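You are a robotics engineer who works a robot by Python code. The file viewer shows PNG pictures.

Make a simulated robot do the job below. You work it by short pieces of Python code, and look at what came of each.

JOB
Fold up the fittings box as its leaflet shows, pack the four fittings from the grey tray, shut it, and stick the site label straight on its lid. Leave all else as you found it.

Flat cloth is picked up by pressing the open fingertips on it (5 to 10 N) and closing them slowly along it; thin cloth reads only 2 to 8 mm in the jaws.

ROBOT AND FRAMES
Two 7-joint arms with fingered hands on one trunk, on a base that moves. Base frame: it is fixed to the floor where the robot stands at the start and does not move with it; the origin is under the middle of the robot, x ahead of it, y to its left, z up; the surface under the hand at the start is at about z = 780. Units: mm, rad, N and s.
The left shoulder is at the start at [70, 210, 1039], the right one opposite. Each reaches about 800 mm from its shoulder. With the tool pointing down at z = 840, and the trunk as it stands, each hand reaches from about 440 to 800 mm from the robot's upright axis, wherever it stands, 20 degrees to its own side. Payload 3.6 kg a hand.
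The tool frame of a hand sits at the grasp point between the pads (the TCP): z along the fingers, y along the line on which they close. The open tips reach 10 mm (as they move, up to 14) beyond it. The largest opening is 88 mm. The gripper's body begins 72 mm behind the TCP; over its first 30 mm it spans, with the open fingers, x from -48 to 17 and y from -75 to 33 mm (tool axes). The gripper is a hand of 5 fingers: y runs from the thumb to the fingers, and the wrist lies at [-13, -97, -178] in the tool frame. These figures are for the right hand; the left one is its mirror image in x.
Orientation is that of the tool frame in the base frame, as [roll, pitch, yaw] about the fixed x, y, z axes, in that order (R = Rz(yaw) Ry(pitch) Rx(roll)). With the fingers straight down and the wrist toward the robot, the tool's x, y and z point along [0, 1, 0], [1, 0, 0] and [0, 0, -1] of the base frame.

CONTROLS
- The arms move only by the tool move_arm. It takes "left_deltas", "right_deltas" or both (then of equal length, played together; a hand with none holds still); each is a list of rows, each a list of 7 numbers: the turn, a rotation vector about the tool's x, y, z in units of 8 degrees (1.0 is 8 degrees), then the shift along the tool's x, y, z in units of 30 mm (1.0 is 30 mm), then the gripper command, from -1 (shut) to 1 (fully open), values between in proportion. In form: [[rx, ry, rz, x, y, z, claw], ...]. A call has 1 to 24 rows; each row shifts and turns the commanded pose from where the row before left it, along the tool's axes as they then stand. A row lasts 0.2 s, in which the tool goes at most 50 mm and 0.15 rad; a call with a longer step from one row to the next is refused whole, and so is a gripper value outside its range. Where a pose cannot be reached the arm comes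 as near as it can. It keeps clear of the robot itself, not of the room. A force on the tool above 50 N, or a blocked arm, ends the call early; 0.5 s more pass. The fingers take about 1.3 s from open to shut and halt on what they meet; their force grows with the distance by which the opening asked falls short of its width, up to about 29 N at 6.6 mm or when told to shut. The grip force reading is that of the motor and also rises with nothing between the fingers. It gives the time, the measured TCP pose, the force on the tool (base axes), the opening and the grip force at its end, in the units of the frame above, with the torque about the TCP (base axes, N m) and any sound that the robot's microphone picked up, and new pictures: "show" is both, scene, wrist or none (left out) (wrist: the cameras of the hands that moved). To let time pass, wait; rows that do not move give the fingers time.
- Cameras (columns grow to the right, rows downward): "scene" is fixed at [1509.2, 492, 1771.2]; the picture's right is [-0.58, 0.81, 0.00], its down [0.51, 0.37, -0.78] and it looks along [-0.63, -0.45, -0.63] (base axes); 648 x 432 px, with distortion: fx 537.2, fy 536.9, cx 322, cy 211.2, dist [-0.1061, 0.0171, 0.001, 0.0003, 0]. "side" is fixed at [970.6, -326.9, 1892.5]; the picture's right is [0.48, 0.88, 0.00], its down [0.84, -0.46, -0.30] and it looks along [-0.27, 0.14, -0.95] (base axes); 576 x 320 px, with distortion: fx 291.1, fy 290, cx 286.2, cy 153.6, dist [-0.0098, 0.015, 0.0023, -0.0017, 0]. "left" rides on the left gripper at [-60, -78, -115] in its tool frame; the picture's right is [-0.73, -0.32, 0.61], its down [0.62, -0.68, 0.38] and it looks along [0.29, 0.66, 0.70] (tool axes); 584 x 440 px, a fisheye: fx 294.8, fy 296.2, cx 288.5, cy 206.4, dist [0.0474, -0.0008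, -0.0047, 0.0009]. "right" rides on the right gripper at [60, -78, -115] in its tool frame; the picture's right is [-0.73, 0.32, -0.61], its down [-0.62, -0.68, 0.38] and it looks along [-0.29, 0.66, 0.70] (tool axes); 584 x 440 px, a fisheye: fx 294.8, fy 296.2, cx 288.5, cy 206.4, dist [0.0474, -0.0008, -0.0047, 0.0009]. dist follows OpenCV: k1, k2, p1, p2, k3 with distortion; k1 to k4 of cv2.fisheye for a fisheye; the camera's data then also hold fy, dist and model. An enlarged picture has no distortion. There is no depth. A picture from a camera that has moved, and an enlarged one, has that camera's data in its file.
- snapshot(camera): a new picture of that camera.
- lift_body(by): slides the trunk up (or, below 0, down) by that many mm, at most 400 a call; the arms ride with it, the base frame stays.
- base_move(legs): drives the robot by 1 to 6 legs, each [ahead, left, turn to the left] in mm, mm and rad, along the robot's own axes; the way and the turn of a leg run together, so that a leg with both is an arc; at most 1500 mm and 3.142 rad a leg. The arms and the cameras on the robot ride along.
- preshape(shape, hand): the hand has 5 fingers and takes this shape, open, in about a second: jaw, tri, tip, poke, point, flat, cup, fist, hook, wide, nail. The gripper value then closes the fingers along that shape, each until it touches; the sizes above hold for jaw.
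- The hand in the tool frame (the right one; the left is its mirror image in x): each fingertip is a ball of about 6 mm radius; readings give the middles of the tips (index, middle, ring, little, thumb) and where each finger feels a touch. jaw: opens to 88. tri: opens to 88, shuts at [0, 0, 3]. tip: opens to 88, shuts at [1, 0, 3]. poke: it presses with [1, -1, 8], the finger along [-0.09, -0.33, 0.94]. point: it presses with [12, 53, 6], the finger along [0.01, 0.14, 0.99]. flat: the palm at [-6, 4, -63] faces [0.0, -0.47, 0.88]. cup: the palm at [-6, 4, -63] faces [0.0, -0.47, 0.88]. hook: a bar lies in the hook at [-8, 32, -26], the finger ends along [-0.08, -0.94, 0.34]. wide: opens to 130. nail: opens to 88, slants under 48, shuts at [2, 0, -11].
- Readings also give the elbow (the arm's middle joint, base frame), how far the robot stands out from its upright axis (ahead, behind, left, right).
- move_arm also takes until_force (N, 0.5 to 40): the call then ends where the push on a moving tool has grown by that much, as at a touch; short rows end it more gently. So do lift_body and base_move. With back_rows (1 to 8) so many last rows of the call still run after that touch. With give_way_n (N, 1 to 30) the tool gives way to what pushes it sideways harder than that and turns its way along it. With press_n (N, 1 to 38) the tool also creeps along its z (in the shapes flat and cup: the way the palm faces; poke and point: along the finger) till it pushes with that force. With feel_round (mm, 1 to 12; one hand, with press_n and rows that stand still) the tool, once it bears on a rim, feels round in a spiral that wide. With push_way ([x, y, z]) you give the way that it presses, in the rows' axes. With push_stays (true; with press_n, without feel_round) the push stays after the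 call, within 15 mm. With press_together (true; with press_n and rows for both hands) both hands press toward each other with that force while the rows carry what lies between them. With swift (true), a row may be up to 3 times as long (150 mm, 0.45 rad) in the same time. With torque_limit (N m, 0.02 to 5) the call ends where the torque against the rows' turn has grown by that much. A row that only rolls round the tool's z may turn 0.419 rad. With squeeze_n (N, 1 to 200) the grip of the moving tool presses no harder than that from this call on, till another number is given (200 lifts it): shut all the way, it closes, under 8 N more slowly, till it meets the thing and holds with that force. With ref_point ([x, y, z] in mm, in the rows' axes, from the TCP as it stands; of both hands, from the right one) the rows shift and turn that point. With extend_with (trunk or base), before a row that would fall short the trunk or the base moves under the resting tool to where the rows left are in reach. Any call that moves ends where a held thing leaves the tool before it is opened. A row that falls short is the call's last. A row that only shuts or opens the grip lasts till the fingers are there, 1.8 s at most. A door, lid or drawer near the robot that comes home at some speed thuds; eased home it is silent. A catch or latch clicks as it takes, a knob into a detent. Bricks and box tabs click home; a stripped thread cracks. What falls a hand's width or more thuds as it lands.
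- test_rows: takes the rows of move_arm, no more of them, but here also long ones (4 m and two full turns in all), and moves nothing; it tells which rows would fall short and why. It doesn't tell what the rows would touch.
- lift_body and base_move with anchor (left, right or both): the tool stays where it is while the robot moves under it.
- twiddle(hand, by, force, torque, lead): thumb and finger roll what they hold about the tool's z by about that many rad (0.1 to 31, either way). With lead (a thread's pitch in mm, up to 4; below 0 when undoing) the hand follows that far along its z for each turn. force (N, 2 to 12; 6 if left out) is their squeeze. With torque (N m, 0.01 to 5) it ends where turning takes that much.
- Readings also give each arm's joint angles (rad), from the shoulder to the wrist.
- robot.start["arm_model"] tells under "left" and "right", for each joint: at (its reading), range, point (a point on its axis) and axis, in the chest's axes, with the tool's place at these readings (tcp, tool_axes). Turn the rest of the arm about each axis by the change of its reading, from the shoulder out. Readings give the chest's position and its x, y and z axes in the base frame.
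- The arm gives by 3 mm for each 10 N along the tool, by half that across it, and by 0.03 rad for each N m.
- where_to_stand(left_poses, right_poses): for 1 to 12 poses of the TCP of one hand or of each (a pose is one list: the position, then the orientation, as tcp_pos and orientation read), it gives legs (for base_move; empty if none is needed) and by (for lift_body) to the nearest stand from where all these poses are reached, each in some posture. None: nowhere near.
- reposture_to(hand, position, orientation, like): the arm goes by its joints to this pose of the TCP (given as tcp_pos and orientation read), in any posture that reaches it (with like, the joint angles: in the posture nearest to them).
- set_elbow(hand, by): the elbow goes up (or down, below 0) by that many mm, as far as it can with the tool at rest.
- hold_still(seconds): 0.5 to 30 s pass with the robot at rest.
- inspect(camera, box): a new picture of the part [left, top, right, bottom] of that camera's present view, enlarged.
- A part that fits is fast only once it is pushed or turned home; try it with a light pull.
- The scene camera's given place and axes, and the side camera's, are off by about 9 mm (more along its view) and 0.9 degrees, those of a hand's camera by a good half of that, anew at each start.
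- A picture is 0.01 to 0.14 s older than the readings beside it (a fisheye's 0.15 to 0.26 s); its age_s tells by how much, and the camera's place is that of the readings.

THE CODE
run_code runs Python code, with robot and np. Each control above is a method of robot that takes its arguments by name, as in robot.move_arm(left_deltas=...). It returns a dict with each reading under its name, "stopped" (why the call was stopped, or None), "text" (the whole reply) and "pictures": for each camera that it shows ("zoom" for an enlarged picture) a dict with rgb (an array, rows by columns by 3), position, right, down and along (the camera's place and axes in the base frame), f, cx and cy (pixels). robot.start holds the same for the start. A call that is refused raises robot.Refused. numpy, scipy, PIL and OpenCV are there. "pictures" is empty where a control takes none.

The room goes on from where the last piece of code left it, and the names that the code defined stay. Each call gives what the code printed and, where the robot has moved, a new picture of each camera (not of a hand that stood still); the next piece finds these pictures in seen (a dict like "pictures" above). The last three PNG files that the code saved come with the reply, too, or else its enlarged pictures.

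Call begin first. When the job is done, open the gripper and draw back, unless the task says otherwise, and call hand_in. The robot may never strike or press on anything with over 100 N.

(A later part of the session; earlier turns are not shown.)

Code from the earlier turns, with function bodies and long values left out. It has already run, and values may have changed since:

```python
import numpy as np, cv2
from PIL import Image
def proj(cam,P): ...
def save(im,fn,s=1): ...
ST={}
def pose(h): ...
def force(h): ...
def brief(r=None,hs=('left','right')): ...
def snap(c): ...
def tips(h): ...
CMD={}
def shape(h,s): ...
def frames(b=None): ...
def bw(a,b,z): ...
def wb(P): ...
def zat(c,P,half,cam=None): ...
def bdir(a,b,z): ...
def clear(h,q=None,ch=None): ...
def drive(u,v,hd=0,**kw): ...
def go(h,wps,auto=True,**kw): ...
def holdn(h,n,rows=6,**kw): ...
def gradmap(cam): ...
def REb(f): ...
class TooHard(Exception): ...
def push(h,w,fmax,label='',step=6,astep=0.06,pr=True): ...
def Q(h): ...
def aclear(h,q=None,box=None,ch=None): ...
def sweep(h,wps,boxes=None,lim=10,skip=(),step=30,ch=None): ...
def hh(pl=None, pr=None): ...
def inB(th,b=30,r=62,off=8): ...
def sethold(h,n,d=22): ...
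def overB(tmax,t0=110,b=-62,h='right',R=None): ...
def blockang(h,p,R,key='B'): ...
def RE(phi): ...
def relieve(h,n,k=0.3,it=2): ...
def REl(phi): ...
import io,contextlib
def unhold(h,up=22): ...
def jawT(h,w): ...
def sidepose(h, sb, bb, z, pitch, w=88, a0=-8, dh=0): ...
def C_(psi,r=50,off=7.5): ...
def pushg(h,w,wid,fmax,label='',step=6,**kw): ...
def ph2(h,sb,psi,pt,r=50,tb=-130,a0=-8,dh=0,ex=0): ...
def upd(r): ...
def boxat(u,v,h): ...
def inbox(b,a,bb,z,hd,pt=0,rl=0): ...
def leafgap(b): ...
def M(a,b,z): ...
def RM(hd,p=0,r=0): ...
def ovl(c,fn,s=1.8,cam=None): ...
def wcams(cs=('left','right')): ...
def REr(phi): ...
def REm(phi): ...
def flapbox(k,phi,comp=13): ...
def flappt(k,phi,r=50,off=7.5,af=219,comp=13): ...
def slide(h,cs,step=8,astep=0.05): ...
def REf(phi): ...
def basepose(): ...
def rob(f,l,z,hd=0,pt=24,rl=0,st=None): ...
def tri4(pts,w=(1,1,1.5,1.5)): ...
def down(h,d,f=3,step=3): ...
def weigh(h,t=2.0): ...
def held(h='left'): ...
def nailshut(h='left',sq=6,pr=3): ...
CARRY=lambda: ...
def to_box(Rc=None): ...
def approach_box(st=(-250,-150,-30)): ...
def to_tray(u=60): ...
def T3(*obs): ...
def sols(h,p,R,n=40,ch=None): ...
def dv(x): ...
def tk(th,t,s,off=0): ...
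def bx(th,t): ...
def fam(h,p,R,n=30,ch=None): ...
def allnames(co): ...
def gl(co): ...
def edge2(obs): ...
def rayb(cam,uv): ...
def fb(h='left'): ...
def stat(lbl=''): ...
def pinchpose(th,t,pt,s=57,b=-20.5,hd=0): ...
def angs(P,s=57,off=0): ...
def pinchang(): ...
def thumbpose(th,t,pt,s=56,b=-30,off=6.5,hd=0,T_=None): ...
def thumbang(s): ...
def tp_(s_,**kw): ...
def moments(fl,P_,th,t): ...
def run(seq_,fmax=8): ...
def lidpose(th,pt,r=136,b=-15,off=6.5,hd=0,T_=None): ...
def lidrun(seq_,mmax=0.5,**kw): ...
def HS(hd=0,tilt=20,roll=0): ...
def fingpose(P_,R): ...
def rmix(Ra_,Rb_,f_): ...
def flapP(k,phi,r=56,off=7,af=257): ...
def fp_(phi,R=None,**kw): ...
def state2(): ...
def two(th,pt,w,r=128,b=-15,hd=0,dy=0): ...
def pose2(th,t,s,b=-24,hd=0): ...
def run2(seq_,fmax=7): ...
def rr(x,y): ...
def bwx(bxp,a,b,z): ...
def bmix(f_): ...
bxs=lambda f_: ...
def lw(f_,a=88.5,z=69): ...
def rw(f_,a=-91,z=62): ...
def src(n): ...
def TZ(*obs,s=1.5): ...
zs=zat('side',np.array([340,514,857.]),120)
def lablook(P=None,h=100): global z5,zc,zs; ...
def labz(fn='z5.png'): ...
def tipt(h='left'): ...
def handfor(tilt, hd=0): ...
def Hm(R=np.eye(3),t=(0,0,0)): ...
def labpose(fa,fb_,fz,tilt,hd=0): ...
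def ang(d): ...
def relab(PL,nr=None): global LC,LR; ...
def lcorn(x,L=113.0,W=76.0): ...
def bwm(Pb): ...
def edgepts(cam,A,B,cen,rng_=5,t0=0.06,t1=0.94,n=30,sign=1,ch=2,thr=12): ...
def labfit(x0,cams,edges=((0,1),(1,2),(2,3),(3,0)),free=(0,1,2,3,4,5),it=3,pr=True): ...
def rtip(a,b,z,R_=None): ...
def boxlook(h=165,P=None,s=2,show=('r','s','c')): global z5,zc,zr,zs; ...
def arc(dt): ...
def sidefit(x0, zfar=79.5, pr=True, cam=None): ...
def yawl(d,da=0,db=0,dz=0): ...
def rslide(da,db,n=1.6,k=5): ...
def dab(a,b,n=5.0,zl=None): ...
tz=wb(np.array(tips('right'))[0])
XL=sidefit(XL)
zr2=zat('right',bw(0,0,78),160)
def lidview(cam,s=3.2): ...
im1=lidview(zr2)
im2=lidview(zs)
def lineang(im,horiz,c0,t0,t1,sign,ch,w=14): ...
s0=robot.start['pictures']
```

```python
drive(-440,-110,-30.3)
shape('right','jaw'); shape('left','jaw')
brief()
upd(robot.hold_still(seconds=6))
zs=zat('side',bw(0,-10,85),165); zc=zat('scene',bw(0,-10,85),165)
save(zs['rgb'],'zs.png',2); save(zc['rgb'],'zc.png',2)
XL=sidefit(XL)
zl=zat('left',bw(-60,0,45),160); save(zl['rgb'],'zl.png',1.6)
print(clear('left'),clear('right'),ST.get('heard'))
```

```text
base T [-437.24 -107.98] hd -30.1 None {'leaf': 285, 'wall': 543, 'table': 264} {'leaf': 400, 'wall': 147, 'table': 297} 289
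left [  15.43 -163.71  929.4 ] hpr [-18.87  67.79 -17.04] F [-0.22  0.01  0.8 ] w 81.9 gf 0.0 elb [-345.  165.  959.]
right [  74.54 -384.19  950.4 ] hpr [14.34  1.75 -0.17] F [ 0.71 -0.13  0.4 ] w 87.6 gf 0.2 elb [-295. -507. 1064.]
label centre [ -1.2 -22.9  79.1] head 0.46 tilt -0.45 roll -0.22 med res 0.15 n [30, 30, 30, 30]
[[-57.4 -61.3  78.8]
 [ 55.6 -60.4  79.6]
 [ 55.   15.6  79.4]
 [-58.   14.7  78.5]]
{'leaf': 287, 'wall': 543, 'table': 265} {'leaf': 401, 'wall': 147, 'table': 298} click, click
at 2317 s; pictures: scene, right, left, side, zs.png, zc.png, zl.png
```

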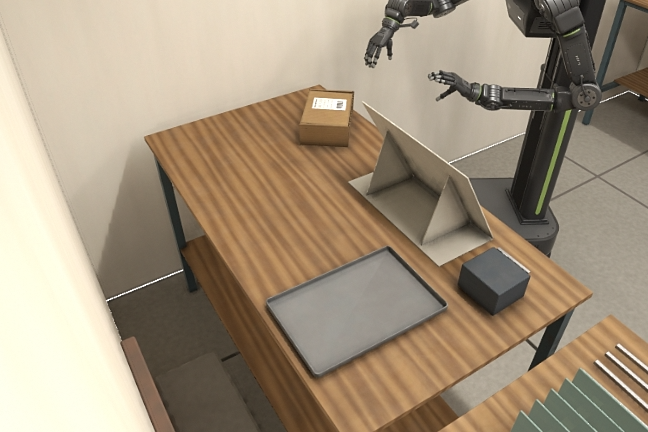

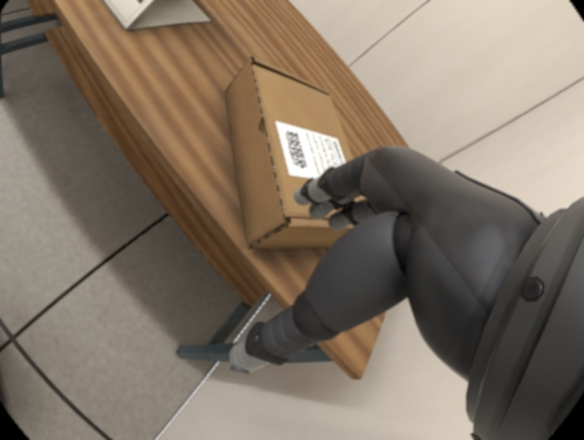

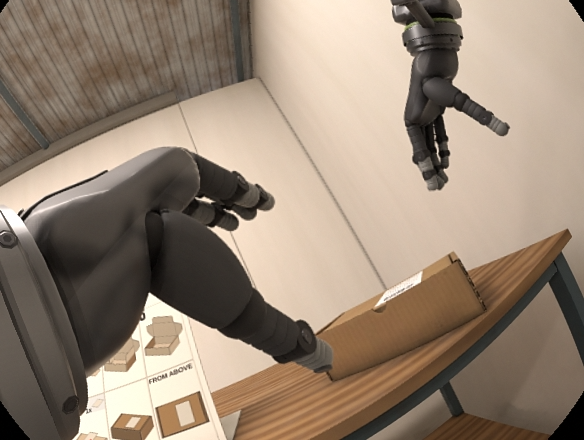

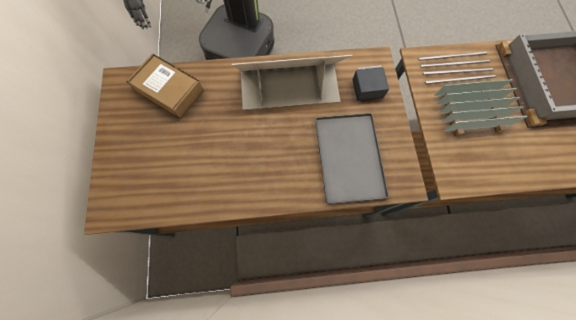

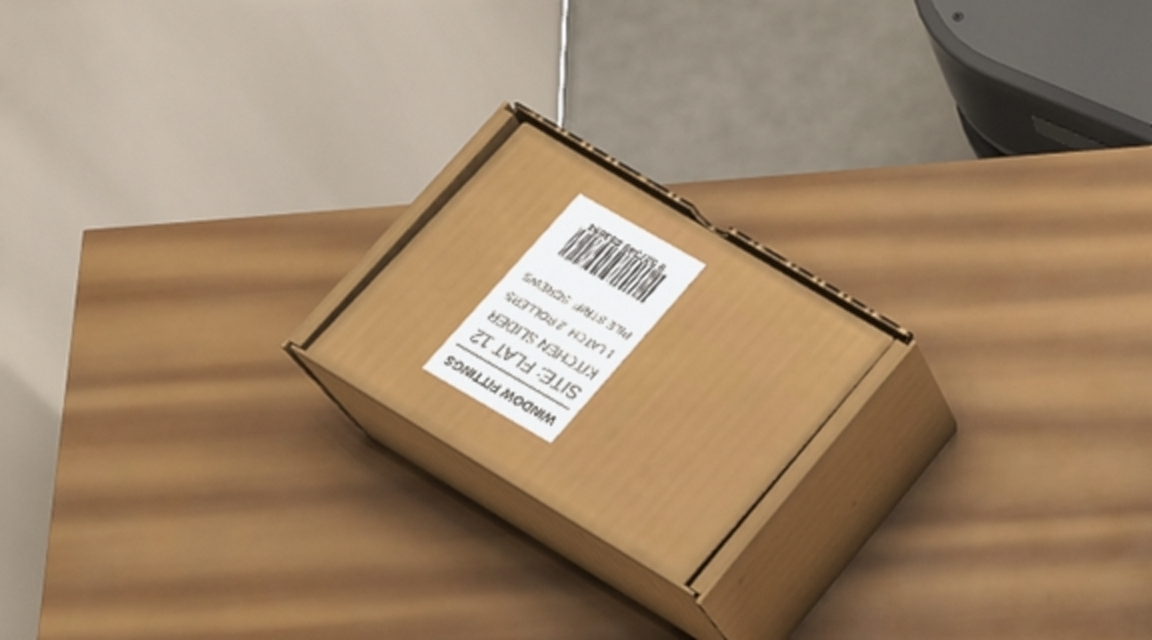

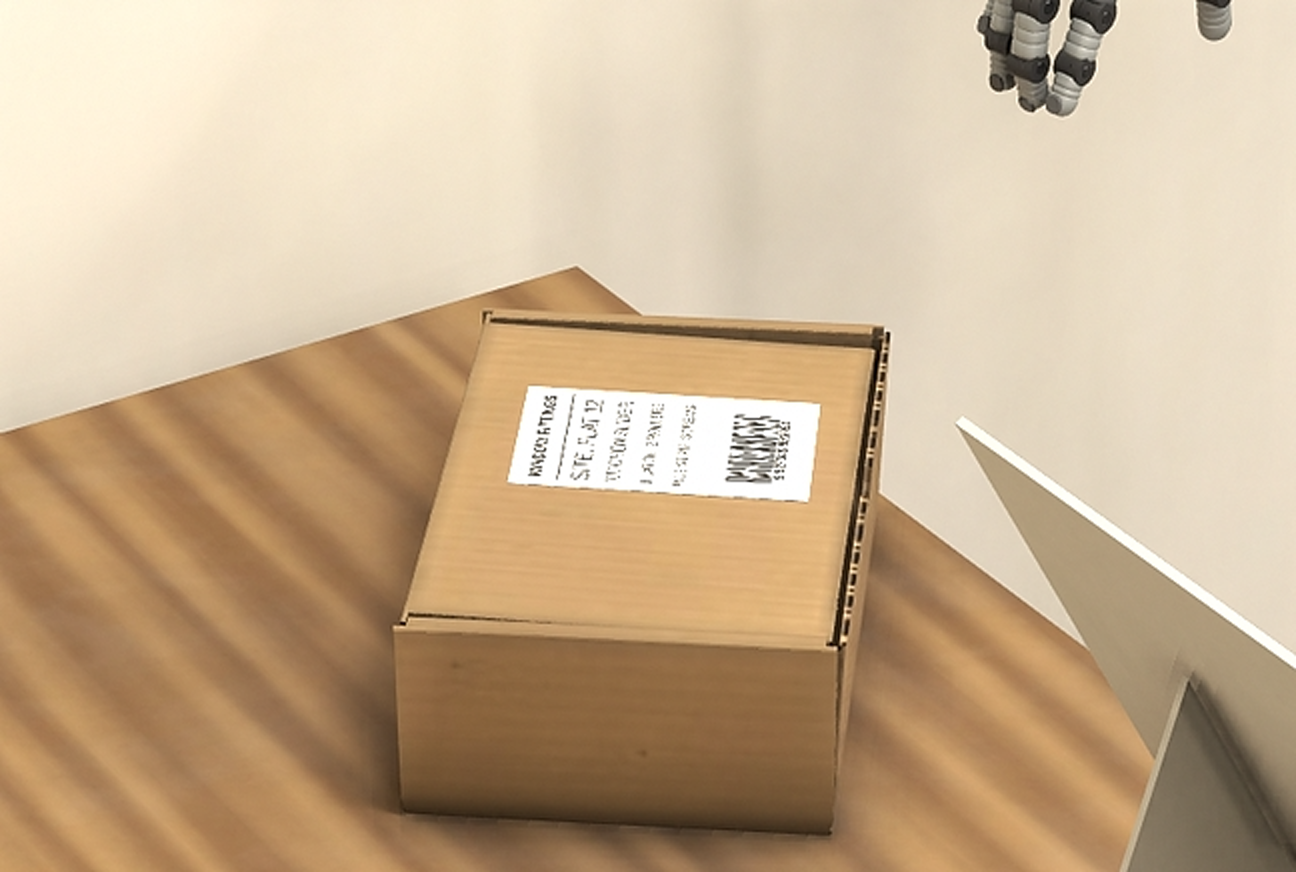

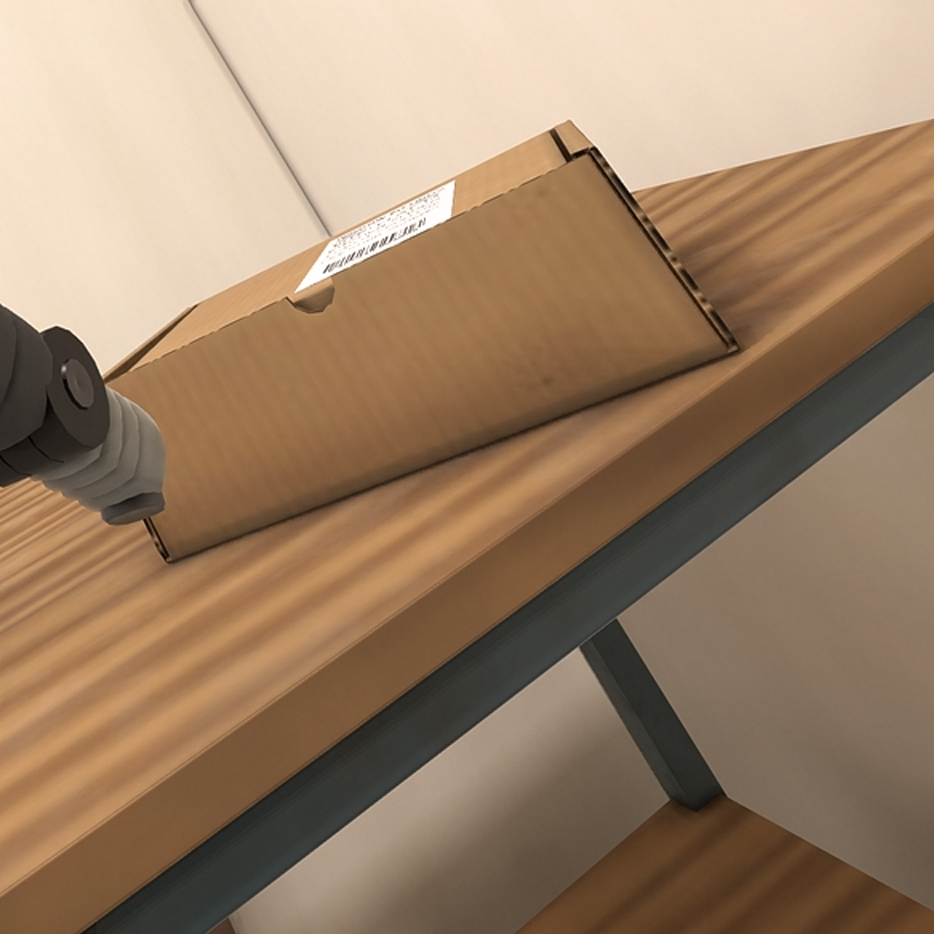

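Request:
hand_in()

```text
Handed in.
```

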